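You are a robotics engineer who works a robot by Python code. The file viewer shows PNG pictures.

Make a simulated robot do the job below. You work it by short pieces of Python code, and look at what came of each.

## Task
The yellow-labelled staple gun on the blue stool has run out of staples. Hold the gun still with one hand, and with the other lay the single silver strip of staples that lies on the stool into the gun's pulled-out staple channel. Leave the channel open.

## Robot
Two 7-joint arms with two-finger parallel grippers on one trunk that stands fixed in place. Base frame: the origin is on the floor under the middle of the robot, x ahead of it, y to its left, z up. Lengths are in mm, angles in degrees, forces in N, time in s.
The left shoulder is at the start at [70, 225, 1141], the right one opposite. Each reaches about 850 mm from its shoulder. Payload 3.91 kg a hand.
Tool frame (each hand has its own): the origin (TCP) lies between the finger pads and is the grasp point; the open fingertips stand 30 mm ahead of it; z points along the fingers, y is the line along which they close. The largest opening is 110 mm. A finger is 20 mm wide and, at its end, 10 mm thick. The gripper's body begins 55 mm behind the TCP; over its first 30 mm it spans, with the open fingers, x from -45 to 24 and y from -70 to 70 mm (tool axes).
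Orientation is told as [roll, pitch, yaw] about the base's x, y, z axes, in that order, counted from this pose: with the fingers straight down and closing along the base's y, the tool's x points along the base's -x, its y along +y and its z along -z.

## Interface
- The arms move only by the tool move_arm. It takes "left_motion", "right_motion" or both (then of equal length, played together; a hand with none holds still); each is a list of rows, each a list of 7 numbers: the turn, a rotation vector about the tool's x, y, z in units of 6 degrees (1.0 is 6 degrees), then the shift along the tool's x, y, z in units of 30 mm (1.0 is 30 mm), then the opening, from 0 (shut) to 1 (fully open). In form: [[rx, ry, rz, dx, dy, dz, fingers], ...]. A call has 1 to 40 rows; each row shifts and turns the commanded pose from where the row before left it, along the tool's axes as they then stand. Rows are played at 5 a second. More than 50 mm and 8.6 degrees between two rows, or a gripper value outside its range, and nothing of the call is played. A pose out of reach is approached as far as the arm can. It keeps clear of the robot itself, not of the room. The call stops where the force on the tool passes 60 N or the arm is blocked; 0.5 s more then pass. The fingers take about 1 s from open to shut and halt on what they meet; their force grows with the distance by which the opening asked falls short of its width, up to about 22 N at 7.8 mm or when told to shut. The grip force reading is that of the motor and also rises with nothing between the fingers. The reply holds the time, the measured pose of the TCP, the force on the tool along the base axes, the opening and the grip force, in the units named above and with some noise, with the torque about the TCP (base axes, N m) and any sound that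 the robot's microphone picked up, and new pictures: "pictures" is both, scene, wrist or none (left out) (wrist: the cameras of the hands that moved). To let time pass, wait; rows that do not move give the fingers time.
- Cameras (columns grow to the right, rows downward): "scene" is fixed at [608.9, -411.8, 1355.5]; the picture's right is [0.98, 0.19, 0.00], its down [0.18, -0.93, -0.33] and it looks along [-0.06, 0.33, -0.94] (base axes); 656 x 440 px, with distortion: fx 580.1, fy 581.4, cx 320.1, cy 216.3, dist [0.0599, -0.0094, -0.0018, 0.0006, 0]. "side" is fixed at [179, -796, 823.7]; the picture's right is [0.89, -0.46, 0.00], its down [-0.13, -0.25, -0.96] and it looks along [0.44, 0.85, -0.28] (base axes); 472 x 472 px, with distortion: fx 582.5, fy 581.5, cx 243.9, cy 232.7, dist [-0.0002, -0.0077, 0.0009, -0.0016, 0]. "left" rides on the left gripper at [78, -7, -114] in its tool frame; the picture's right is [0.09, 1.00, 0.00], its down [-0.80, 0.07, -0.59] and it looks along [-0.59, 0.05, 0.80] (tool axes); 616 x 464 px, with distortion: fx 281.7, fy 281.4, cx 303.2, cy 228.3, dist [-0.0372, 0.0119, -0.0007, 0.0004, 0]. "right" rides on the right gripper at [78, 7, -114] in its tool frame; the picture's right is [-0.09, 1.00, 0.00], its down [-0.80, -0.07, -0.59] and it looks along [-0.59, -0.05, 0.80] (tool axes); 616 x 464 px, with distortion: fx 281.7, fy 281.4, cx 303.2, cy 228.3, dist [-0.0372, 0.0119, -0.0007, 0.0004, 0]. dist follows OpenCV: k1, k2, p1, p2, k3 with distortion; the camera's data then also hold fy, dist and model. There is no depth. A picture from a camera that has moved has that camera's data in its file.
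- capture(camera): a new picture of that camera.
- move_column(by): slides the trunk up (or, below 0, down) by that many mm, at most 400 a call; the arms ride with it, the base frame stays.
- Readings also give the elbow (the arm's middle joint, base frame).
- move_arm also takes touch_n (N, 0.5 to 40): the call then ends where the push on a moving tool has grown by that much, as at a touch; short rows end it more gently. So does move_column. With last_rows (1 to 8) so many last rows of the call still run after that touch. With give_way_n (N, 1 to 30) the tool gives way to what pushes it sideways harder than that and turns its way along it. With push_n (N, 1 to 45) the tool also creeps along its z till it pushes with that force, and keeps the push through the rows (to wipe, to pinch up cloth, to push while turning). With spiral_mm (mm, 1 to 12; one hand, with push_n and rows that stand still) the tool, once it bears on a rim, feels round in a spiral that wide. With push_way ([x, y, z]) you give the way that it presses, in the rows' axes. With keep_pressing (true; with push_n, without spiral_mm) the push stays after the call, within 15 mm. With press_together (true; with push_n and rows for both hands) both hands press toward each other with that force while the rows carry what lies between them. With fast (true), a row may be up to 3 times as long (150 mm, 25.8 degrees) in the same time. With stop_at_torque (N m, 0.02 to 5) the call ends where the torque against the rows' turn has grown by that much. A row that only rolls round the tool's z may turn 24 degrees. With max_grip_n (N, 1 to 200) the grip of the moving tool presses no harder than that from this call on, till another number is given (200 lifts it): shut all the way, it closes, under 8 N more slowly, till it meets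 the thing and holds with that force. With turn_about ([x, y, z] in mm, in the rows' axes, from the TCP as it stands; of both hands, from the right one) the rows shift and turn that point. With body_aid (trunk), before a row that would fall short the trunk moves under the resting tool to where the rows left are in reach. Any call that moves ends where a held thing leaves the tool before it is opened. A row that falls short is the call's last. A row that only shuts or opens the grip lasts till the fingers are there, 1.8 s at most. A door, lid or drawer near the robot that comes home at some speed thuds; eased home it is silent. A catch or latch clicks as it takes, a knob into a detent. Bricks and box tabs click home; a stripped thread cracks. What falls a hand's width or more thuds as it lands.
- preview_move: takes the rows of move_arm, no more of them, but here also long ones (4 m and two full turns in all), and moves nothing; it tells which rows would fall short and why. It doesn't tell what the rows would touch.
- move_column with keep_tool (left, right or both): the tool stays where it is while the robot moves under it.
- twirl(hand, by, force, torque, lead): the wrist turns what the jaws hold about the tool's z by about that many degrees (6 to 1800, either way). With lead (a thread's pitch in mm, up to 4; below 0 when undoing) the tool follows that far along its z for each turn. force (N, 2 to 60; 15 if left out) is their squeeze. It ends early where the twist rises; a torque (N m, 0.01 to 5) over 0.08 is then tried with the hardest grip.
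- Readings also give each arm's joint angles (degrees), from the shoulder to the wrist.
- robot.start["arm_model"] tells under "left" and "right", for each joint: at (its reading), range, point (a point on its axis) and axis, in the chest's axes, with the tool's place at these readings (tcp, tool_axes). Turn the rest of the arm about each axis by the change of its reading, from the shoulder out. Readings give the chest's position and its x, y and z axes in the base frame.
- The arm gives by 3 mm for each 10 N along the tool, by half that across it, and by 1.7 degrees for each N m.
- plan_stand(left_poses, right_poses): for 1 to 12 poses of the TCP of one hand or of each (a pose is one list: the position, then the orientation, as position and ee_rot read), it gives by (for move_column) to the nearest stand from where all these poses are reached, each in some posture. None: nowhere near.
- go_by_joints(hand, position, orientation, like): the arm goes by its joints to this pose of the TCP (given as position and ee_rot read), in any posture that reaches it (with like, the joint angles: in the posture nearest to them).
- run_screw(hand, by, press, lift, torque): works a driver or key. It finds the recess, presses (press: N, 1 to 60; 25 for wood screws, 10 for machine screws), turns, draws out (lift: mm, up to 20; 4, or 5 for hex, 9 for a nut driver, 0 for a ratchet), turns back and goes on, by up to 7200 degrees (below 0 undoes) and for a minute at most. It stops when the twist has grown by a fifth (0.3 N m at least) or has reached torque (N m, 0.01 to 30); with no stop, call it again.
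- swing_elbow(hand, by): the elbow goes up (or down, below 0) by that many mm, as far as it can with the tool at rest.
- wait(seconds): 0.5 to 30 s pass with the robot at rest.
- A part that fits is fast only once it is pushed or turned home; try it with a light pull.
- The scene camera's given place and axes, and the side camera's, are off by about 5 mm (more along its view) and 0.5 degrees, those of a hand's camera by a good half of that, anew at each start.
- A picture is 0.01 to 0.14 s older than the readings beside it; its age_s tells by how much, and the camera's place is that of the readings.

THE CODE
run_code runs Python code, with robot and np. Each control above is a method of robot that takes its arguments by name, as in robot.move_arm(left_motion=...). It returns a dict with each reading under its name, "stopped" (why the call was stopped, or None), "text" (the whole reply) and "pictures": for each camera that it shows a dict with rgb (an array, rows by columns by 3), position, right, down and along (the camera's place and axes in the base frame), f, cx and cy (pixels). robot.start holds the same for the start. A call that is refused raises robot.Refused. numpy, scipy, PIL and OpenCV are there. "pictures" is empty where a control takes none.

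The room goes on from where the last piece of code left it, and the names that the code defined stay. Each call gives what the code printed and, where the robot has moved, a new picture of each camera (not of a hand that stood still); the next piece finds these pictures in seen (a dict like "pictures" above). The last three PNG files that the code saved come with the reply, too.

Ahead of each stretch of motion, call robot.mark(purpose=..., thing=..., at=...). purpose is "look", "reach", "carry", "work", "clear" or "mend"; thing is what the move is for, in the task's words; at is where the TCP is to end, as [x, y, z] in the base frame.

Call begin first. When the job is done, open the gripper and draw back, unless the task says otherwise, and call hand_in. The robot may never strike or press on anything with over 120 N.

Request:
begin()

```text
The code runs in /workdir/runs/start0.
t: 0.0
left_position: [374.3, 32.9, 739.2]
left_ee_rot: [0.1, 0.1, -0.1]
left_ft_force: [-0.3, 0.4, 0.2]
left_ft_torque: [-0.03, 0.01, -0.02]
left_finger_gap: 110.1
left_grasp_force: 0.0
left_joint angles: [0.3, 4.4, -37.0, 109.9, 12.0, -107.8, 25.6]
left_elbow: [87.4, 237.5, 841.2]
right_position: [357.2, -263.5, 760.9]
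right_ee_rot: [0.0, 0.1, 0.1]
right_ft_force: [1.1, 0.0, -0.3]
right_ft_torque: [0.0, -0.02, -0.02]
right_finger_gap: 109.9
right_grasp_force: 0.1
right_joint angles: [52.3, 65.5, -70.5, 119.1, -83.6, -20.5, 139.9]
right_elbow: [184.3, -491.1, 1056.7]
trunk travel left (down, up): [-636.0, 304.0]
chest position: [4.0, -1.2, 1141.5]
chest axes: [[1.0, 0.0, -0.0028], [0.0, 1.0, 0.0014], [0.0028, -0.0014, 1.0]]
at 0 s; pictures: scene, right, left, side
```

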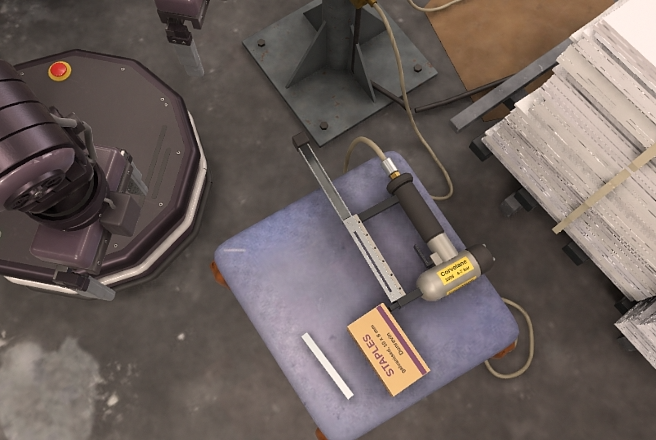

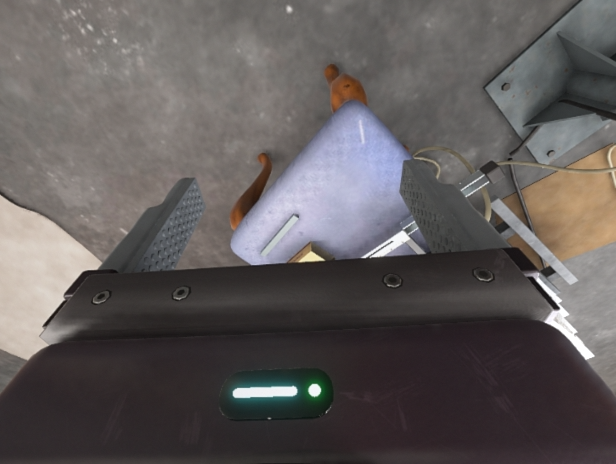

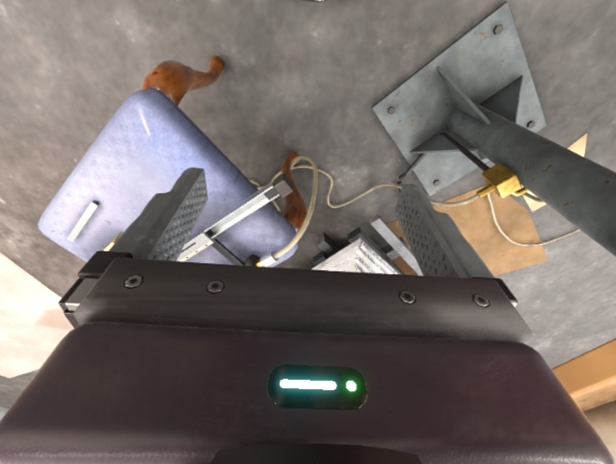

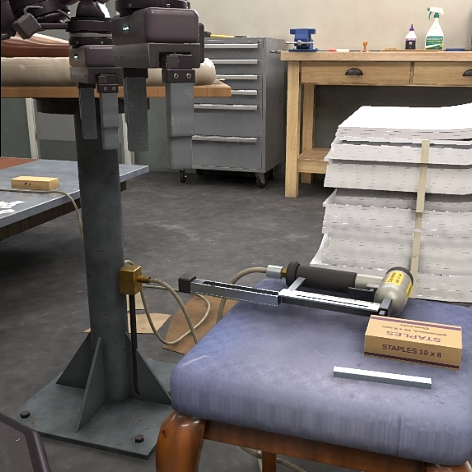

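```python
import cv2, os
from PIL import Image
S=robot.start
print(S.keys())
P=S['pictures']
for k,v in P.items():
    print(k,{a:(b if a!='rgb' else b.shape) for a,b in v.items()})
def crop(p,box,s,name):
    x0,y0,x1,y1=box
    im=p['rgb'][y0:y1,x0:x1] if isinstance(p,dict) else p[y0:y1,x0:x1]
    im=cv2.resize(np.asarray(im).astype(np.uint8),None,fx=s,fy=s,interpolation=cv2.INTER_CUBIC)
    Image.fromarray(im).save(name)
crop(P['scene'],(270,110,520,420),4,'a.png')
crop(P['side'],(160,240,472,410),4,'b.png')
crop(P['left'],(40,140,320,290),4,'c.png')
print(S['arm_model'])
```

```text
dict_keys(['stopped', 'text', 't', 'left_position', 'left_ee_rot', 'left_ft_force', 'left_ft_torque', 'left_finger_gap', 'left_grasp_force', 'left_joint angles', 'left_elbow', 'right_position', 'right_ee_rot', 'right_ft_force', 'right_ft_torque', 'right_finger_gap', 'right_grasp_force', 'right_joint angles', 'right_elbow', 'trunk travel left (down, up)', 'chest position', 'chest axes', 'pictures', 'arm_model'])
scene {'position': array([ 608.9, -411.8, 1355.5]), 'right': array([0.9814, 0.192 , 0.    ]), 'down': array([ 0.1812, -0.926 , -0.3313]), 'along': array([-0.0636,  0.3251, -0.9435]), 'f': 580.1, 'cx': 320.1, 'cy': 216.3, 'fy': 581.4, 'dist': array([ 0.0599, -0.0094, -0.0018,  0.0006,  0.    ]), 'model': 'radial', 'age_s': 0.064, 'rgb': (440, 656, 3)}
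right {'position': array([ 280.7, -255.1,  875.4]), 'right': array([8.830e-02, 9.961e-01, 5.000e-04]), 'down': array([ 0.8013, -0.0713,  0.5939]), 'along': array([ 0.5916, -0.052 , -0.8045]), 'f': 281.7, 'cx': 303.2, 'cy': 228.3, 'fy': 281.4, 'dist': array([-0.0372,  0.0119, -0.0007,  0.0004,  0.    ]), 'model': 'radial', 'age_s': 0.045, 'rgb': (464, 616, 3)}
left {'position': array([295.9,  26. , 854.5]), 'right': array([-0.0879,  0.9961,  0.0017]), 'down': array([0.8016, 0.0697, 0.5937]), 'along': array([ 0.5912,  0.0536, -0.8047]), 'f': 281.7, 'cx': 303.2, 'cy': 228.3, 'fy': 281.4, 'dist': array([-0.0372,  0.0119, -0.0007,  0.0004,  0.    ]), 'model': 'radial', 'age_s': 0.045, 'rgb': (464, 616, 3)}
side {'position': array([ 179. , -796. ,  823.7]), 'right': array([ 0.8899, -0.4561,  0.    ]), 'down': array([-0.1281, -0.2499, -0.9598]), 'along': array([ 0.4378,  0.8541, -0.2808]), 'f': 582.5, 'cx': 243.9, 'cy': 232.7, 'fy': 581.5, 'dist': array([-0.0002, -0.0077,  0.0009, -0.0016,  0.    ]), 'model': 'radial', 'age_s': 0.115, 'rgb': (472, 472, 3)}
{'left': {'at': [0.33, 4.37, -36.97, 109.88, 12.03, -107.78, 25.57], 'range': [[-66.0, 170.0], [-23.0, 147.0], [-147.0, 147.0], [2.0, 144.0], [-84.0, 84.0], [-115.0, 115.0], [-172.0, 172.0]], 'point': [[66.8, 156.6, 0.2], [66.8, 226.6, 0.1], [67.5, 233.3, -89.7], [85.3, 237.0, -299.8], [304.3, 66.4, -232.5], [368.6, 35.6, -209.2], [368.9, 35.5, -264.2]], 'axis': [[0.0, -1.0, 0.0014], [1.0, 0.0, 0.0085], [-0.0085, -0.0749, 0.9972], [-0.6009, -0.7967, -0.0649], [-0.2798, 0.1335, 0.9507], [-0.4316, -0.9021, -0.0003], [-0.0046, 0.0018, 1.0]], 'slides': [False, False, False, False, False, False, False], 'tcp': [369.5, 35.3, -399.2], 'tool_axes': [[-1.0, 0.0, -0.0046], [0.0, 1.0, -0.0018], [0.0046, -0.0018, -1.0]]}, 'right': {'at':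 [52.35, 65.46, -70.47, 119.11, -83.65, -20.46, 139.86], 'range': [[-66.0, 170.0], [-23.0, 147.0], [-147.0, 147.0], [2.0, 144.0], [-84.0, 84.0], [-115.0, 115.0], [-172.0, 172.0]], 'point': [[66.8, -153.4, 0.6], [66.8, -223.4, 0.7], [96.4, -305.3, -21.9], [183.3, -488.6, -79.9], [372.0, -277.2, -115.9], [352.3, -260.4, -186.4], [352.6, -260.5, -241.3]], 'axis': [[0.0, -1.0, 0.0014], [-0.6086, -0.0011, -0.7935], [0.3295, -0.9101, -0.2515], [0.3323, -0.1375, 0.9331], [0.7178, -0.6049, -0.3448], [0.6449, 0.7643, 0.0015], [0.0049, -0.0021, -1.0]], 'slides': [False, False, False, False, False, False, False], 'tcp': [353.3, -260.8, -376.3], 'tool_axes': [[-1.0, 0.0002, -0.0049], [0.0002, 1.0, -0.0021], [0.0049, -0.0021, -1.0]]}}
at 0 s; pictures: a.png, b.png, c.png
```

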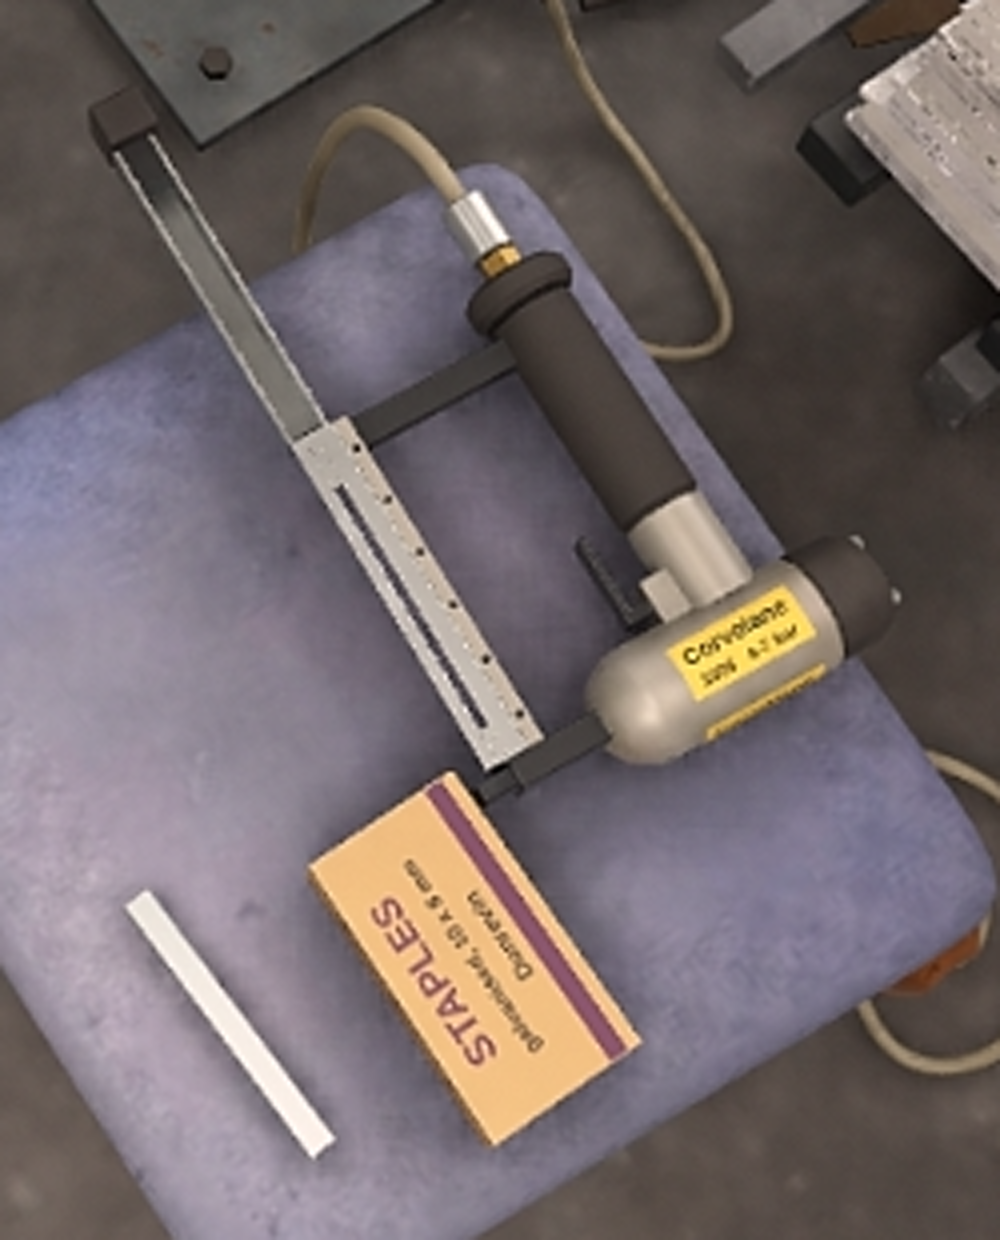

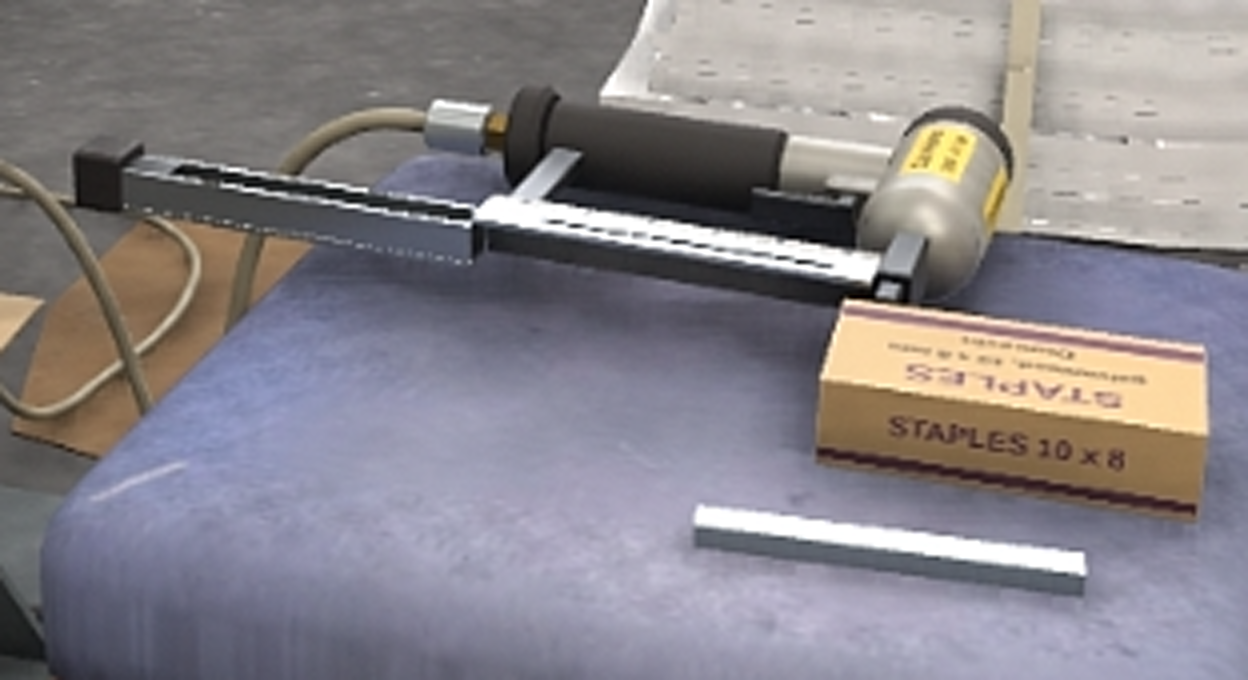

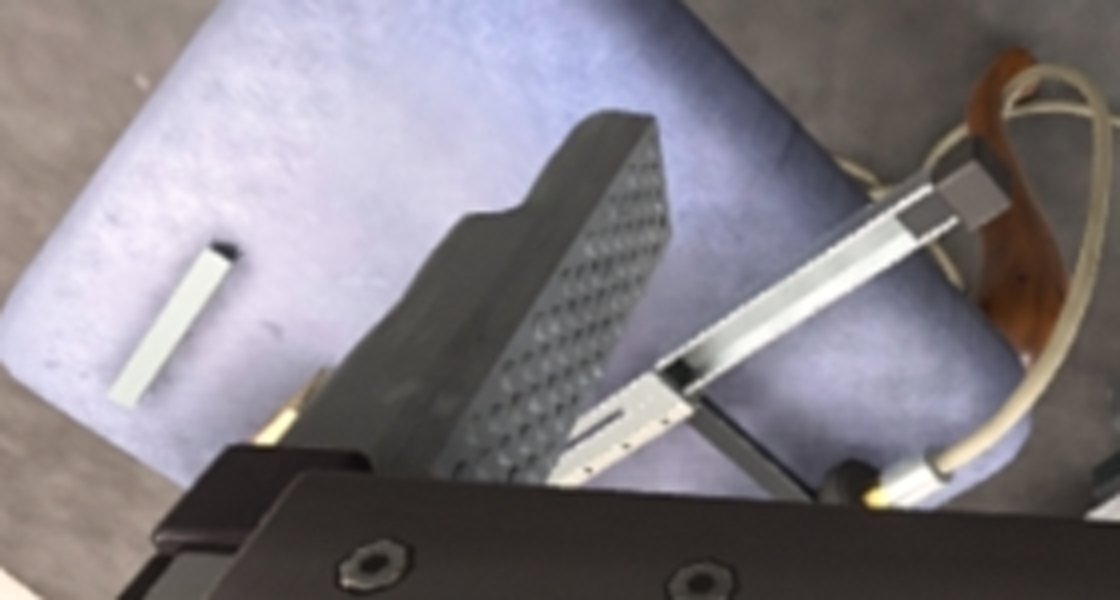

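```python
from scipy.spatial.transform import Rotation as Rot
from scipy.optimize import least_squares
def cap(cam,n=6):
    ps=[]
    for i in range(n):
        r=robot.capture(camera=cam)
        ps.append(r['pictures'][cam])
    p=dict(ps[-1]); p['rgb']=np.mean([q['rgb'].astype(float) for q in ps],0)
    for k in ('position','right','down','along'):
        p[k]=np.mean([q[k] for q in ps],0)
    return p
def KD(p):
    return np.array([[p['f'],0,p['cx']],[0,p['fy'],p['cy']],[0,0,1.]]),np.array(p['dist'],float)
def RC(p):
    M=np.array([p['right'],p['down'],p['along']],float)
    u,s,vt=np.linalg.svd(M); return u@vt
def ray(p,uv):
    K,D=KD(p)
    n=cv2.undistortPoints(np.array([[uv]],float),K,D)[0,0]
    d=RC(p).T@np.array([n[0],n[1],1]); return np.array(p['position'],float),d/np.linalg.norm(d)
def proj(p,X):
    K,D=KD(p); X=np.atleast_2d(np.array(X,float))
    Xc=(X-p['position'])@RC(p).T
    return cv2.projectPoints(Xc,np.zeros(3),np.zeros(3),K,D)[0][:,0]
def onz(p,uv,z):
    o,d=ray(p,uv); return o+d*(z-o[2])/d[2]
def tri(obs):
    A=np.zeros((3,3));b=np.zeros(3);rs=[]
    for p,uv in obs:
        o,d=ray(p,uv);M=np.eye(3)-np.outer(d,d);A+=M;b+=M@o;rs.append((o,M))
    X=np.linalg.solve(A,b)
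    return X,[round(float(np.linalg.norm(M@(X-o))),1) for o,M in rs]
def zoom(p,box,s,name=None,pts=None,step=10,gamma=1.0,lines=None):
    x0,y0,x1,y1=box
    im=np.clip(np.asarray(p['rgb'],float)[y0:y1,x0:x1],0,255)
    im=255*(im/255)**gamma
    im=np.clip(cv2.resize(im,None,fx=s,fy=s,interpolation=cv2.INTER_CUBIC),0,255).astype(np.uint8).copy()
    f=lambda u,v:(int(round((u-x0+.5)*s-.5)),int(round((v-y0+.5)*s-.5)))
    for u in range((x0//step+1)*step,x1,step):
        a=f(u,y0)[0]; cv2.line(im,(a,0),(a,8),(0,255,0),1); cv2.putText(im,str(u),(a-12,20),0,.4,(0,255,0),1)
    for v in range((y0//step+1)*step,y1,step):
        a=f(x0,v)[1]; cv2.line(im,(0,a),(8,a),(0,255,0),1); cv2.putText(im,str(v),(10,a+4),0,.4,(0,255,0),1)
    if pts is not None:
        for u,v in pts: cv2.circle(im,f(u,v),2,(255,0,0),-1)
    if lines is not None:
        for L in lines:
            for a,b in zip(L[:-1],L[1:]): cv2.line(im,f(*a),f(*b),(255,0,0),1)
    if name: Image.fromarray(im).save(name)
    return im
np.set_printoptions(precision=2,suppress=True)
A0={c:cap(c,6) for c in ('scene','side','left','right')}
zoom(A0['scene'],(280,120,380,235),10,'a.png')
zoom(A0['side'],(170,262,300,318),10,'b.png')
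zoom(A0['left'],(185,165,305,265),10,'c.png')
```

```text
at 0 s; pictures: a.png, b.png, c.png
```

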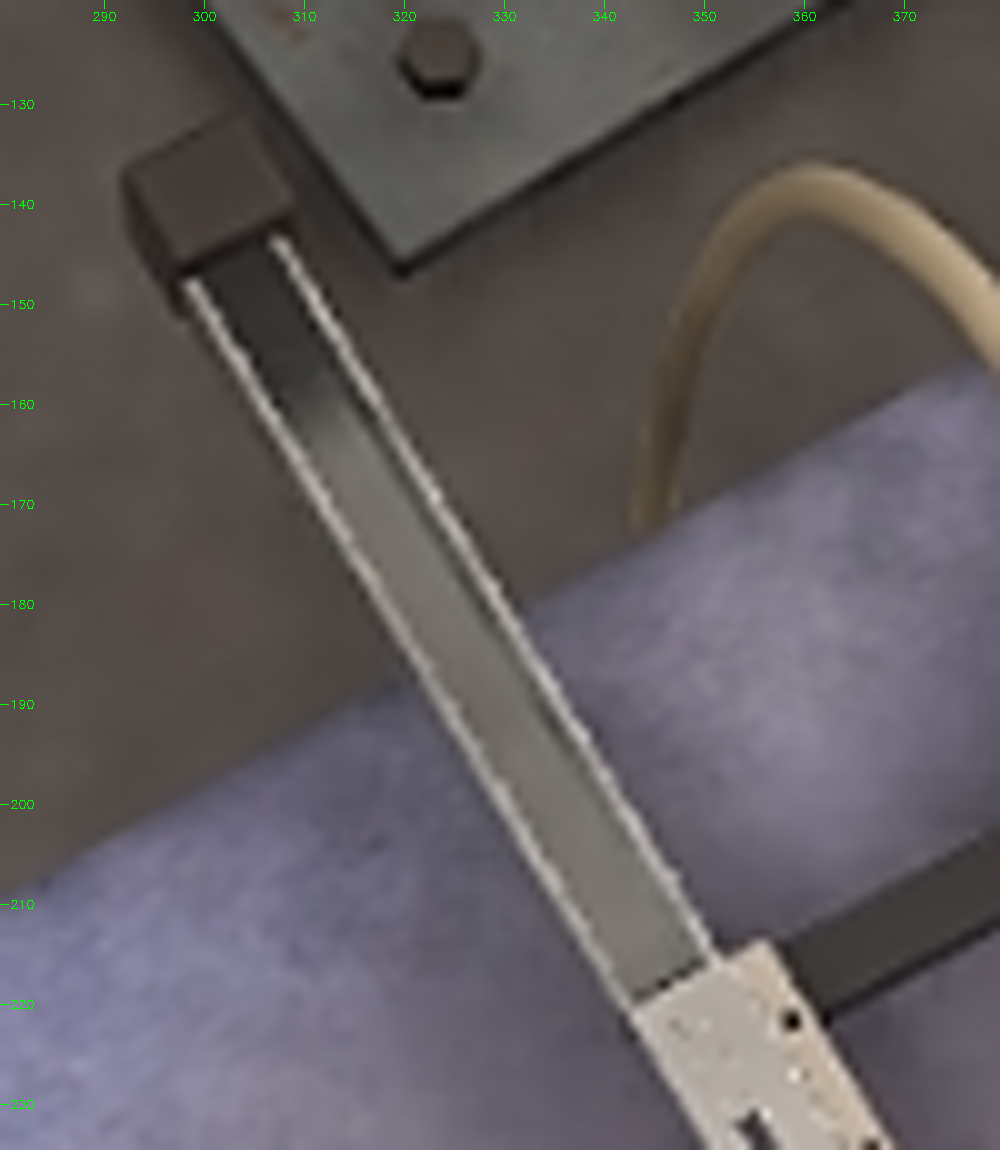

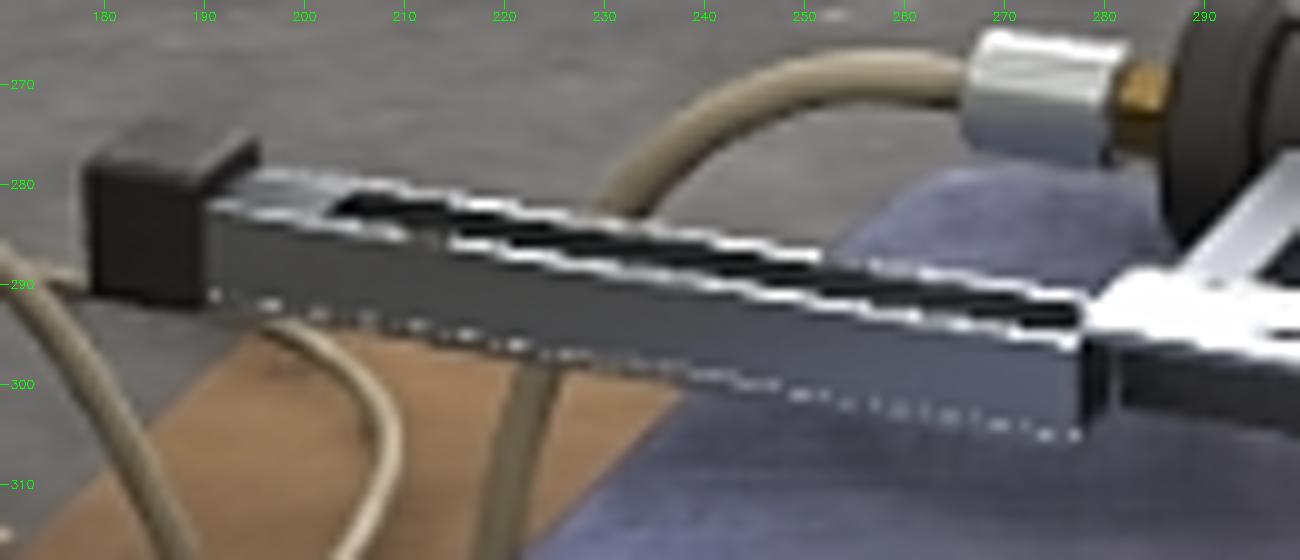

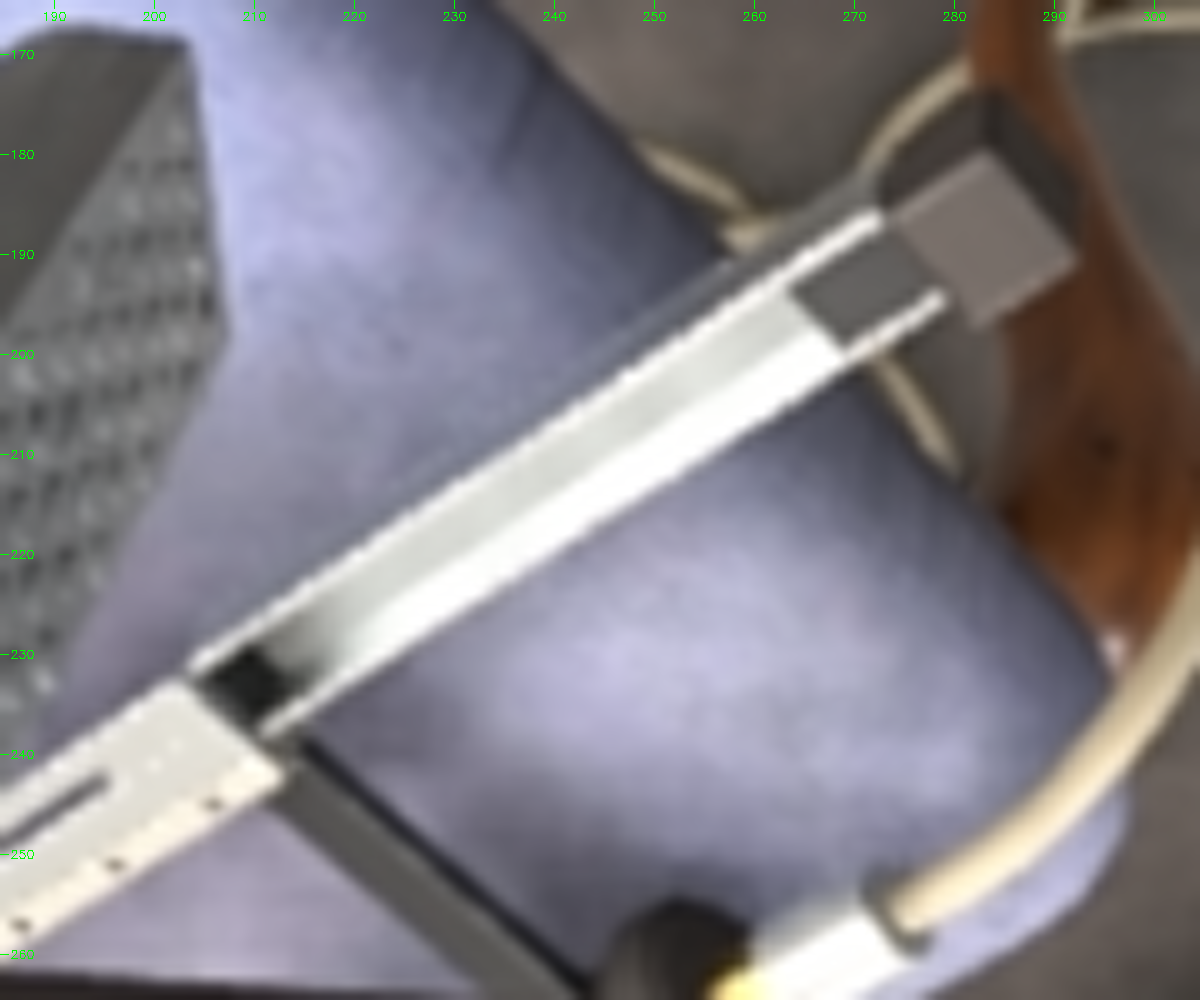

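```python
zoom(A0['scene'],(290,290,440,410),8,'a.png')
zoom(A0['side'],(325,305,472,395),8,'b.png')
i1=zoom(A0['left'],(55,190,115,260),10)
i2=zoom(A0['right'],(250,200,330,270),10)
Image.fromarray(np.hstack([i1,i2])).save('c.png')
```

```text
at 0 s; pictures: a.png, b.png, c.png
```

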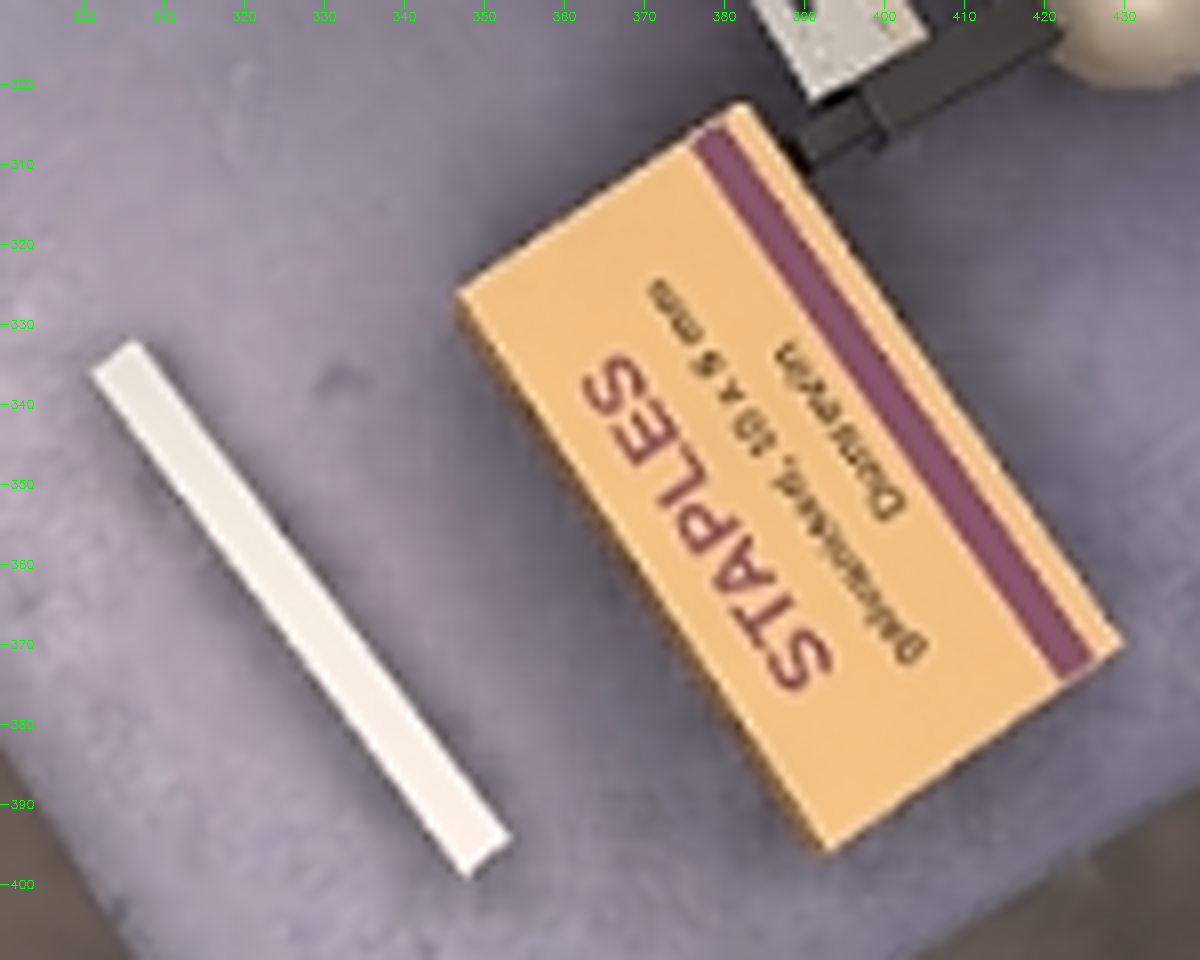

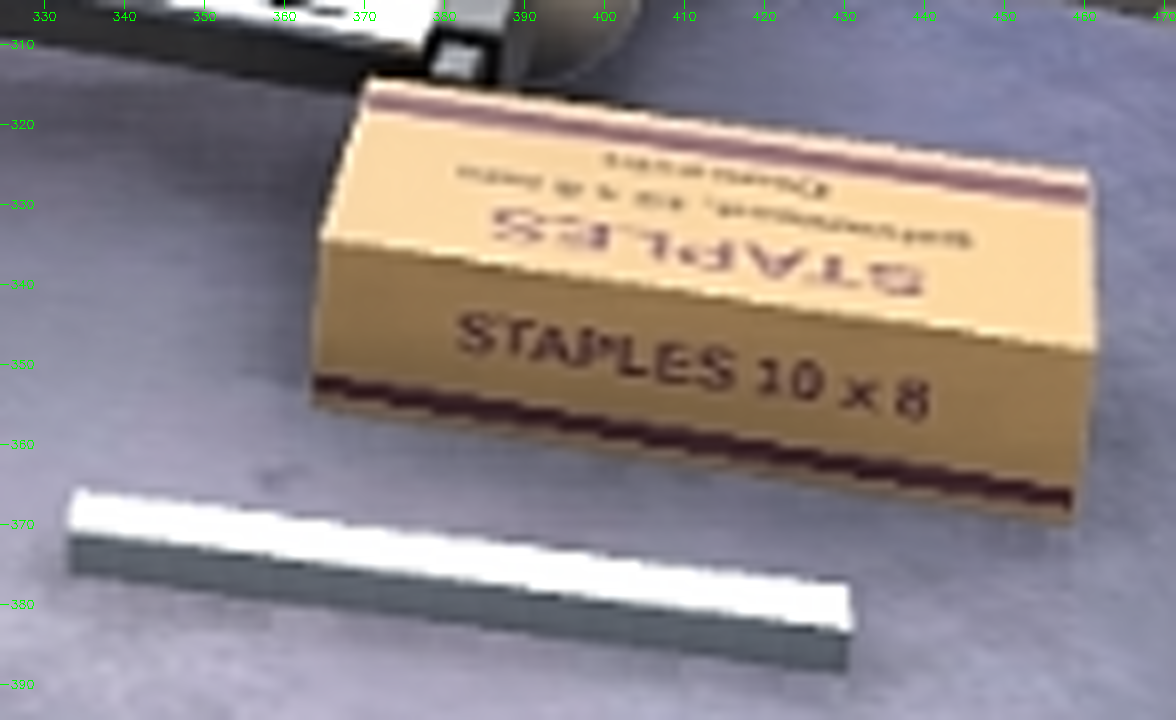

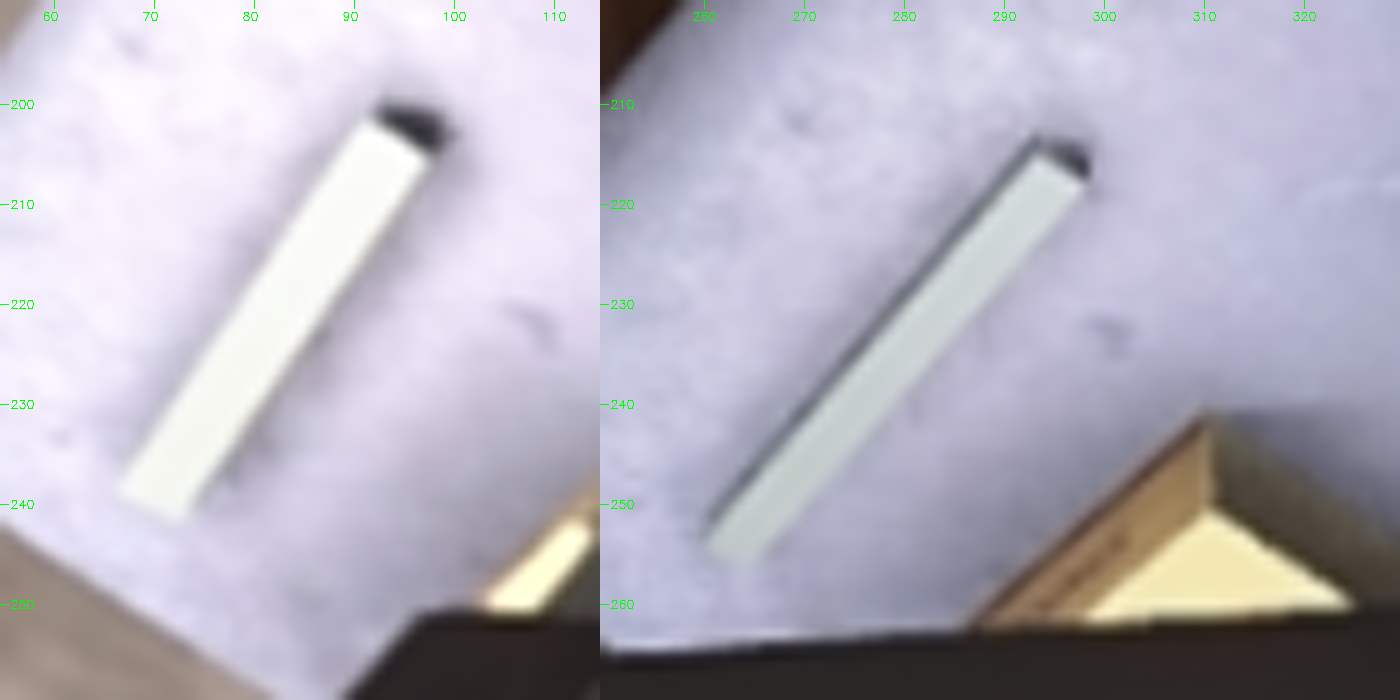

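```python
zoom(A0['scene'],(335,145,505,315),7,'a.png')
zoom(A0['side'],(260,250,425,325),8,'b.png')
zoom(A0['right'],(350,150,510,265),8,'c.png')
```

```text
at 0 s; pictures: a.png, b.png, c.png
```

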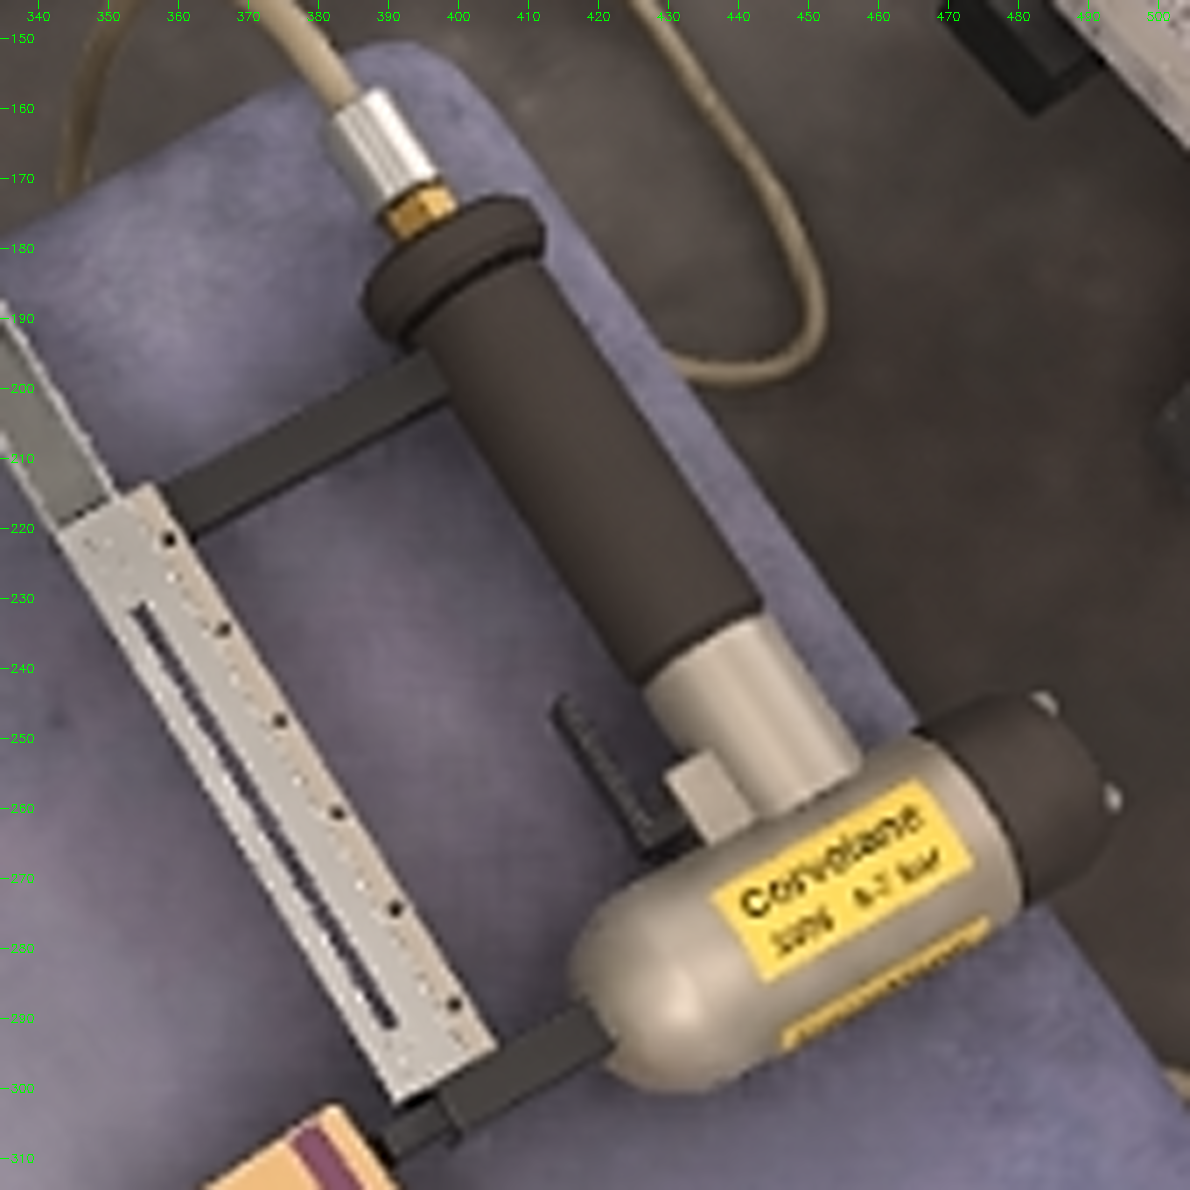

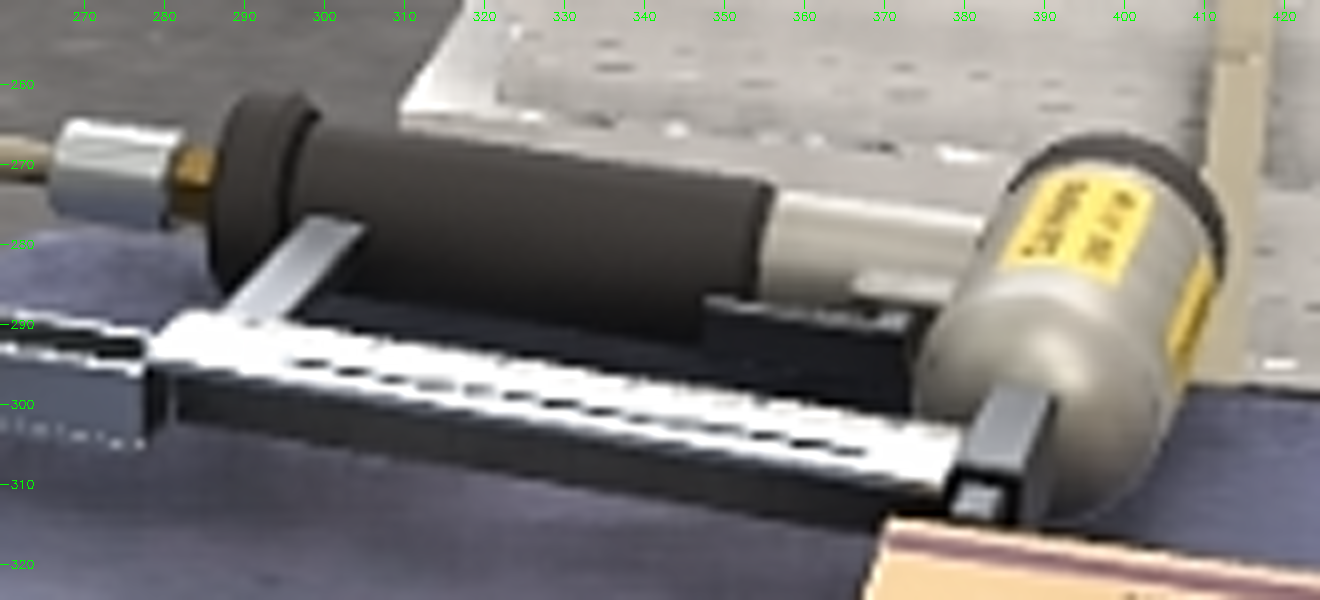

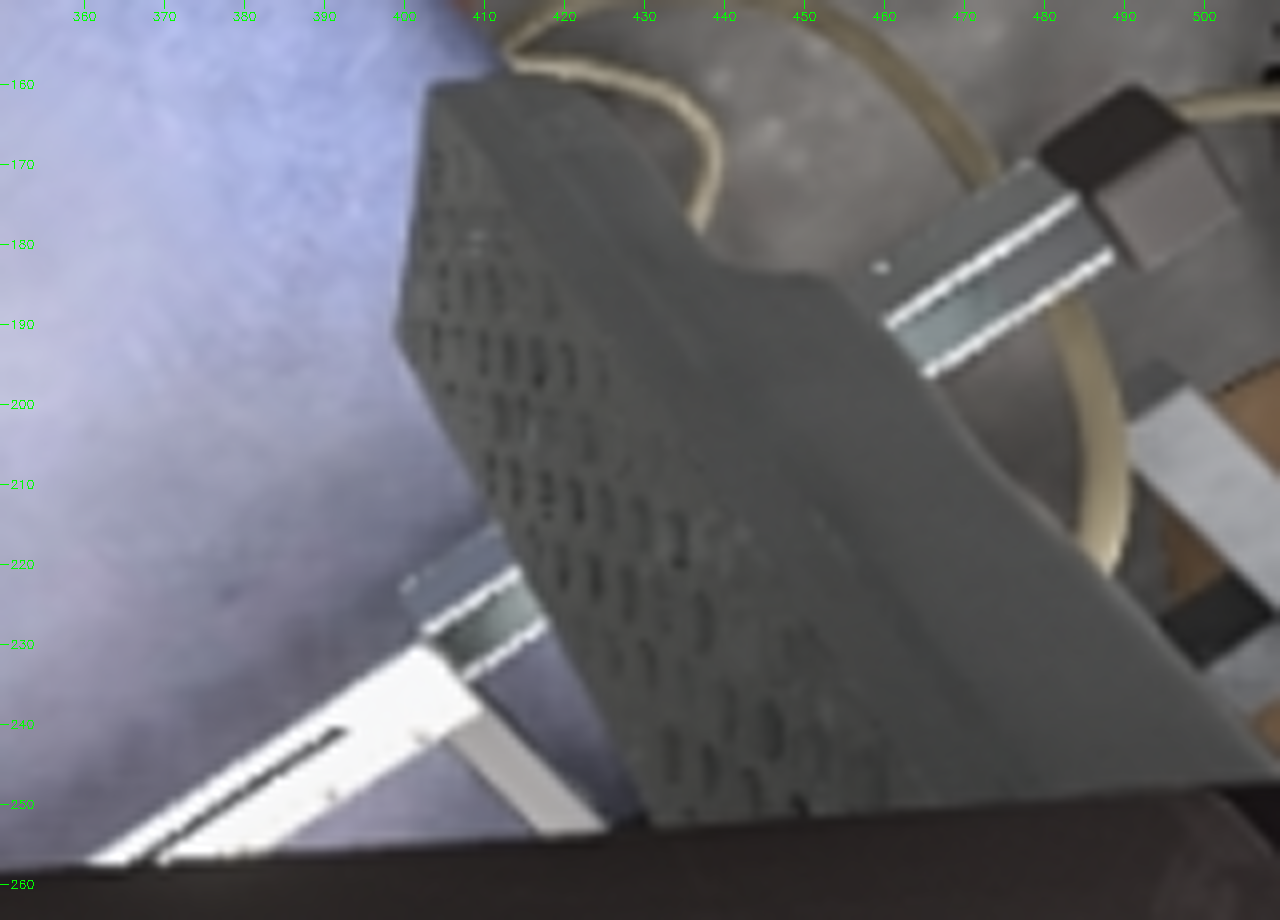

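```python
R0=np.diag([-1.,1,-1])
def Rof(rpy): return Rot.from_euler('xyz',rpy,degrees=True).as_matrix()@R0
def rpyof(R): return Rot.from_matrix(R@R0.T).as_euler('xyz',degrees=True)
views={'sc0':('scene',A0['scene']),'sd0':('side',A0['side']),'l0':('left',A0['left']),'r0':('right',A0['right'])}
OBS={
'sA':dict(sc0=(300.8,336.1),sd0=(333.1,370.9),l0=(91.4,201.2),r0=(293.6,214.6)),
'sB':dict(sc0=(306.4,331.9),sd0=(333.8,365.9),l0=(97.6,205.2),r0=(298.4,217.8)),
'sC':dict(sc0=(353.6,394.3),sd0=(430.7,377.9),l0=(72.6,242.3),r0=(264.6,256.8)),
'sD':dict(sc0=(347.9,399.4),sd0=(431.2,383.4),l0=(66.1,238.8),r0=(259.9,254.1)),
'bE':dict(sc0=(346.7,326.2),sd0=(364.8,334.3),r0=(310.8,250.3),l0=(112.4,241.4)),
'bF':dict(sc0=(382.3,301.9),sd0=(370.7,314.1)),
'bG':dict(sc0=(430.3,370.2),sd0=(460.8,325.9)),
'bH':dict(sc0=(393.2,396.2),sd0=(461.7,348.3)),
'bE0':dict(sd0=(363.4,355.2),r0=(310.5,240.4)),
'cNc':dict(sc0=(298.6,147.9),l0=(272.6,186.1),r0=(484.1,174.3),sd0=(190.4,282.0)),
'cFc':dict(sc0=(307.1,143.3),l0=(278.9,194.2),r0=(488.7,181.3),sd0=(194.8,278.8)),
'cNm':dict(sc0=(342.8,219.9),l0=(203.6,231.4),r0=(402.6,228.7),sd0=(277.4,296.2)),
'cFm':dict(sc0=(350.9,215.1),l0=(210.9,237.9),r0=(407.6,234.2)),
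'kON':dict(sc0=(291.8,137.2),l0=(283.1,179.6),r0=(497.9,166.1),sd0=(178.1,278.1)),
'kOF':dict(sc0=(303.3,130.3),l0=(292.3,190.4),r0=(504.7,175.8)),
'kIF':dict(sc0=(309.1,140.1),l0=(282.4,197.5),r0=(492.4,183.3),sd0=(195.3,274.8)),
'kIN':dict(sc0=(297.6,146.2),l0=(273.4,186.6),r0=(486.2,173.9),sd0=(189.6,279.1)),
'mF':dict(sc0=(356.1,213.4),l0=(213.1,242.2),r0=(410.1,238.4)),
'rv1':dict(sc0=(358.8,221.6),l0=(205.9,245.0),r0=(402.2,241.7)),
'rv2':dict(sc0=(366.4,234.4),l0=(196.2,251.1),r0=(390.9,249.1)),
'rv3':dict(sc0=(374.6,247.4),l0=(186.7,257.2)),
'slot1':dict(sc0=(353.9,230.8),l0=(195.3,242.3),r0=(392.8,240.6),sd0=(296.3,294.5)),
'slot2':dict(sc0=(390.5,291.4),sd0=(367.8,305.9)),
'lab1':dict(sc0=(435.9,272.8),sd0=(384.3,282.4)),
'lab2':dict(sc0=(444.1,284.9),sd0=(398.9,284.9)),
'lab3':dict(sc0=(473.6,268.1),sd0=(403.8,272.5)),
'lab4':dict(sc0=(465.7,255.7),sd0=(390.1,270.4)),
'mark':dict(sc0=(331.8,336.8),sd0=(358.8,363.8),l0=(108,221.5),r0=(300.8,232.8)),
}
cams=['scene','side','left','right']
def adj(p,d):
    q=dict(p); M=RC(p)
    q['position']=np.array(p['position'])+M.T@d[:3]
    M2=Rot.from_rotvec(np.radians(d[3:6])).as_matrix()@M
    q['right'],q['down'],q['along']=M2
    return q
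def BA(sig=0.5):
    names=list(OBS)
    X0=np.array([tri([(views[v][1],uv) for v,uv in OBS[n].items()])[0] for n in names])
    pri=np.array([[3,3,5,.35,.35,.35]]*2+[[1.8,1.8,2.5,.2,.2,.2]]*2)
    def res(x):
        D=x[:24].reshape(4,6);X=x[24:].reshape(-1,3)
        r=[(D/pri).ravel()]
        for v,(c,p) in views.items():
            idx=[i for i,n in enumerate(names) if v in OBS[n]]
            if idx: r.append(((proj(adj(p,D[cams.index(c)]),X[idx])-np.array([OBS[names[i]][v] for i in idx]))/sig).ravel())
        return np.concatenate(r)
    s=least_squares(res,np.r_[np.zeros(24),X0.ravel()],loss='soft_l1',f_scale=2)
    C=np.linalg.inv(s.jac.T@s.jac); sd=np.sqrt(np.diag(C))[24:].reshape(-1,3)
    D=dict(zip(cams,s.x[:24].reshape(4,6)));X=dict(zip(names,s.x[24:].reshape(-1,3)))
    print('rms px',np.sqrt(np.mean(s.fun[24:]**2))*sig)
    for c in cams: print(c,D[c])
    for i,n in enumerate(names): print(n,X[n],sd[i])
    return D,X
D,X=BA()
for a,b in [('sA','sB'),('sC','sD'),('sA','sD'),('sB','sC'),('cNc','cFc'),('cNm','cFm'),('cNc','cNm'),('cFc','cFm'),('bE','bE0'),('bE','bH'),('bE','bF')]:
    d=X[b]-X[a];print(a,b,np.linalg.norm(d).round(1),np.degrees(np.arctan2(d[1],d[0])).round(1),d)
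V={v:adj(p,D[c]) for v,(c,p) in views.items()}
```

```text
rms px 0.21475048471764505
scene [-0.01 -0.15  5.48 -0.18  0.13 -0.14]
side [-1.19  0.5  -6.69  0.21  0.02 -0.  ]
left [ 0.17 -0.61 -2.48  0.01 -0.02 -0.06]
right [0.32 1.69 2.52 0.15 0.01 0.07]
sA [ 554.17 -295.74  467.26] [2.29 1.86 3.08]
sB [ 561.01 -287.83  468.04] [2.31 1.85 3.09]
sC [ 646.24 -362.14  467.82] [2.67 2.11 3.16]
sD [ 639.05 -370.65  467.28] [2.64 2.13 3.15]
bE [ 619.38 -271.01  489.3 ] [2.54 1.83 3.07]
bF [ 665.03 -226.35  490.31] [2.8  1.9  3.29]
bG [ 747.06 -309.96  490.21] [3.15 2.11 3.32]
bH [ 700.34 -355.21  489.97] [2.89 2.18 3.16]
bE0 [ 619.88 -270.78  459.88] [2.72 2.04 3.32]
cNc [490.59  -0.5  490.17] [2.28 1.87 3.5 ]
cFc [502.68   9.56 490.65] [2.35 1.93 3.54]
cNm [ 584.02 -110.83  489.47] [2.52 1.7  3.27]
cFm [ 595.34 -100.54  490.96] [2.61 1.71 3.31]
kON [476.46  14.12 494.21] [2.25 1.92 3.52]
kOF [492.63  28.55 495.51] [2.34 2.   3.65]
kIF [505.32  14.46 494.49] [2.36 1.94 3.52]
kIN [489.04   0.51 494.18] [2.28 1.87 3.49]
mF [602.66 -96.77 493.55] [2.64 1.72 3.3 ]
rv1 [ 609.18 -109.48  493.78] [2.65 1.71 3.27]
rv2 [ 624.32 -127.79  493.97] [2.7  1.71 3.25]
rv3 [ 639.94 -146.15  493.98] [2.76 1.75 3.27]
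slot1 [ 605.18 -126.55  493.84] [2.62 1.7  3.24]
slot2 [ 674.11 -208.9   493.84] [2.85 1.89 3.32]
lab1 [ 735.16 -170.72  504.96] [3.17 1.94 3.47]
lab2 [ 749.53 -186.45  503.92] [3.23 1.95 3.47]
lab3 [ 788.92 -153.16  505.86] [3.49 2.03 3.63]
lab4 [ 775.44 -136.53  506.2 ] [3.43 2.02 3.63]
mark [ 599.73 -287.1   460.61] [2.49 1.88 3.19]
sA sB 10.5 49.2 [6.84 7.91 0.78]
sC sD 11.2 -130.2 [-7.2  -8.51 -0.55]
sA sD 113.2 -41.4 [ 84.88 -74.91   0.01]
sB sC 113.1 -41.1 [ 85.24 -74.32  -0.21]
cNc cFc 15.7 39.8 [12.09 10.07  0.48]
cNm cFm 15.4 42.3 [11.32 10.28  1.49]
cNc cNm 144.6 -49.7 [  93.43 -110.33   -0.7 ]
cFc cFm 143.9 -49.9 [  92.66 -110.11    0.31]
bE bE0 29.4 24.2 [  0.5    0.23 -29.42]
bE bH 116.8 -46.1 [ 80.97 -84.2    0.67]
bE bF 63.9 44.4 [45.65 44.66  1.02]
at 0 s; pictures: none, as the robot has not moved
```

```python
zoom(A0['side'],(0,0,260,200),5,'a.png',step=20,gamma=.7)
zoom(A0['scene'],(0,0,240,320),4,'b.png',step=20,gamma=.7)
zoom(A0['left'],(0,0,616,464),2,'c.png',step=40,gamma=.8)
print('grip',onz(V['sc0'],(403.5,188),483),onz(V['sc0'],(435,237.5),483))
print('grip tri',tri([(V['sc0'],(435,237.5)),(V['sd0'],(354,283))]),tri([(V['sc0'],(394.5,175)),(V['sd0'],(284,273))]))
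print('grip edges',onz(V['sc0'],(426,242.6),483),onz(V['sc0'],(444,232),483))
print('trigger',onz(V['sc0'],(414,244.5),488),onz(V['sc0'],(429,266),488))
print('strut',onz(V['sc0'],(395,195),488),onz(V['sc0'],(399,201.5),488))
print('head',onz(V['sc0'],(420,291),484),onz(V['sc0'],(489,252),484))
print('bolts',[onz(V['sc0'],uv,20) for uv in [(323.4,125.1),(261,42),(417,68)]])
print('bolts L',[onz(V['l0'],uv,20) for uv in [(391,110),(497,29),(435,184),(530,124)]])
print('stool',[onz(V['sc0'],uv,450) for uv in [(214,250),(395,151),(520,330)]])
```

```text
grip [670.15 -35.63 483.  ] [ 730.26 -108.89  483.  ]
grip tri (array([ 729.37, -107.97,  482.86]), [1.3, 1.3]) (array([652.67, -15.79, 482.65]), [0.1, 0.1])
grip edges [ 717.62 -119.79  483.  ] [742.89 -97.29 483.  ]
trigger [ 699.25 -128.02  488.  ] [ 726.3  -157.57  488.  ]
strut [658.26 -52.23 488.  ] [666.13 -62.   488.  ]
head [ 718.5  -197.55  484.  ] [ 814.23 -116.78  484.  ]
bolts [array([475.88, 297.72,  20.  ]), array([262.95, 511.56,  20.  ]), array([688.  , 510.09,  20.  ])]
bolts L [array([471.48, 293.6 ,  20.  ]), array([259.16, 504.55,  20.  ]), array([688.13, 503.58,  20.  ]), array([470.17, 715.59,  20.  ])]
stool [array([ 388.16, -185.86,  450.  ]), array([648.38,  43.34, 450.  ]), array([ 879.58, -219.73,  450.  ])]
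at 0 s; pictures: a.png, b.png, c.png
```

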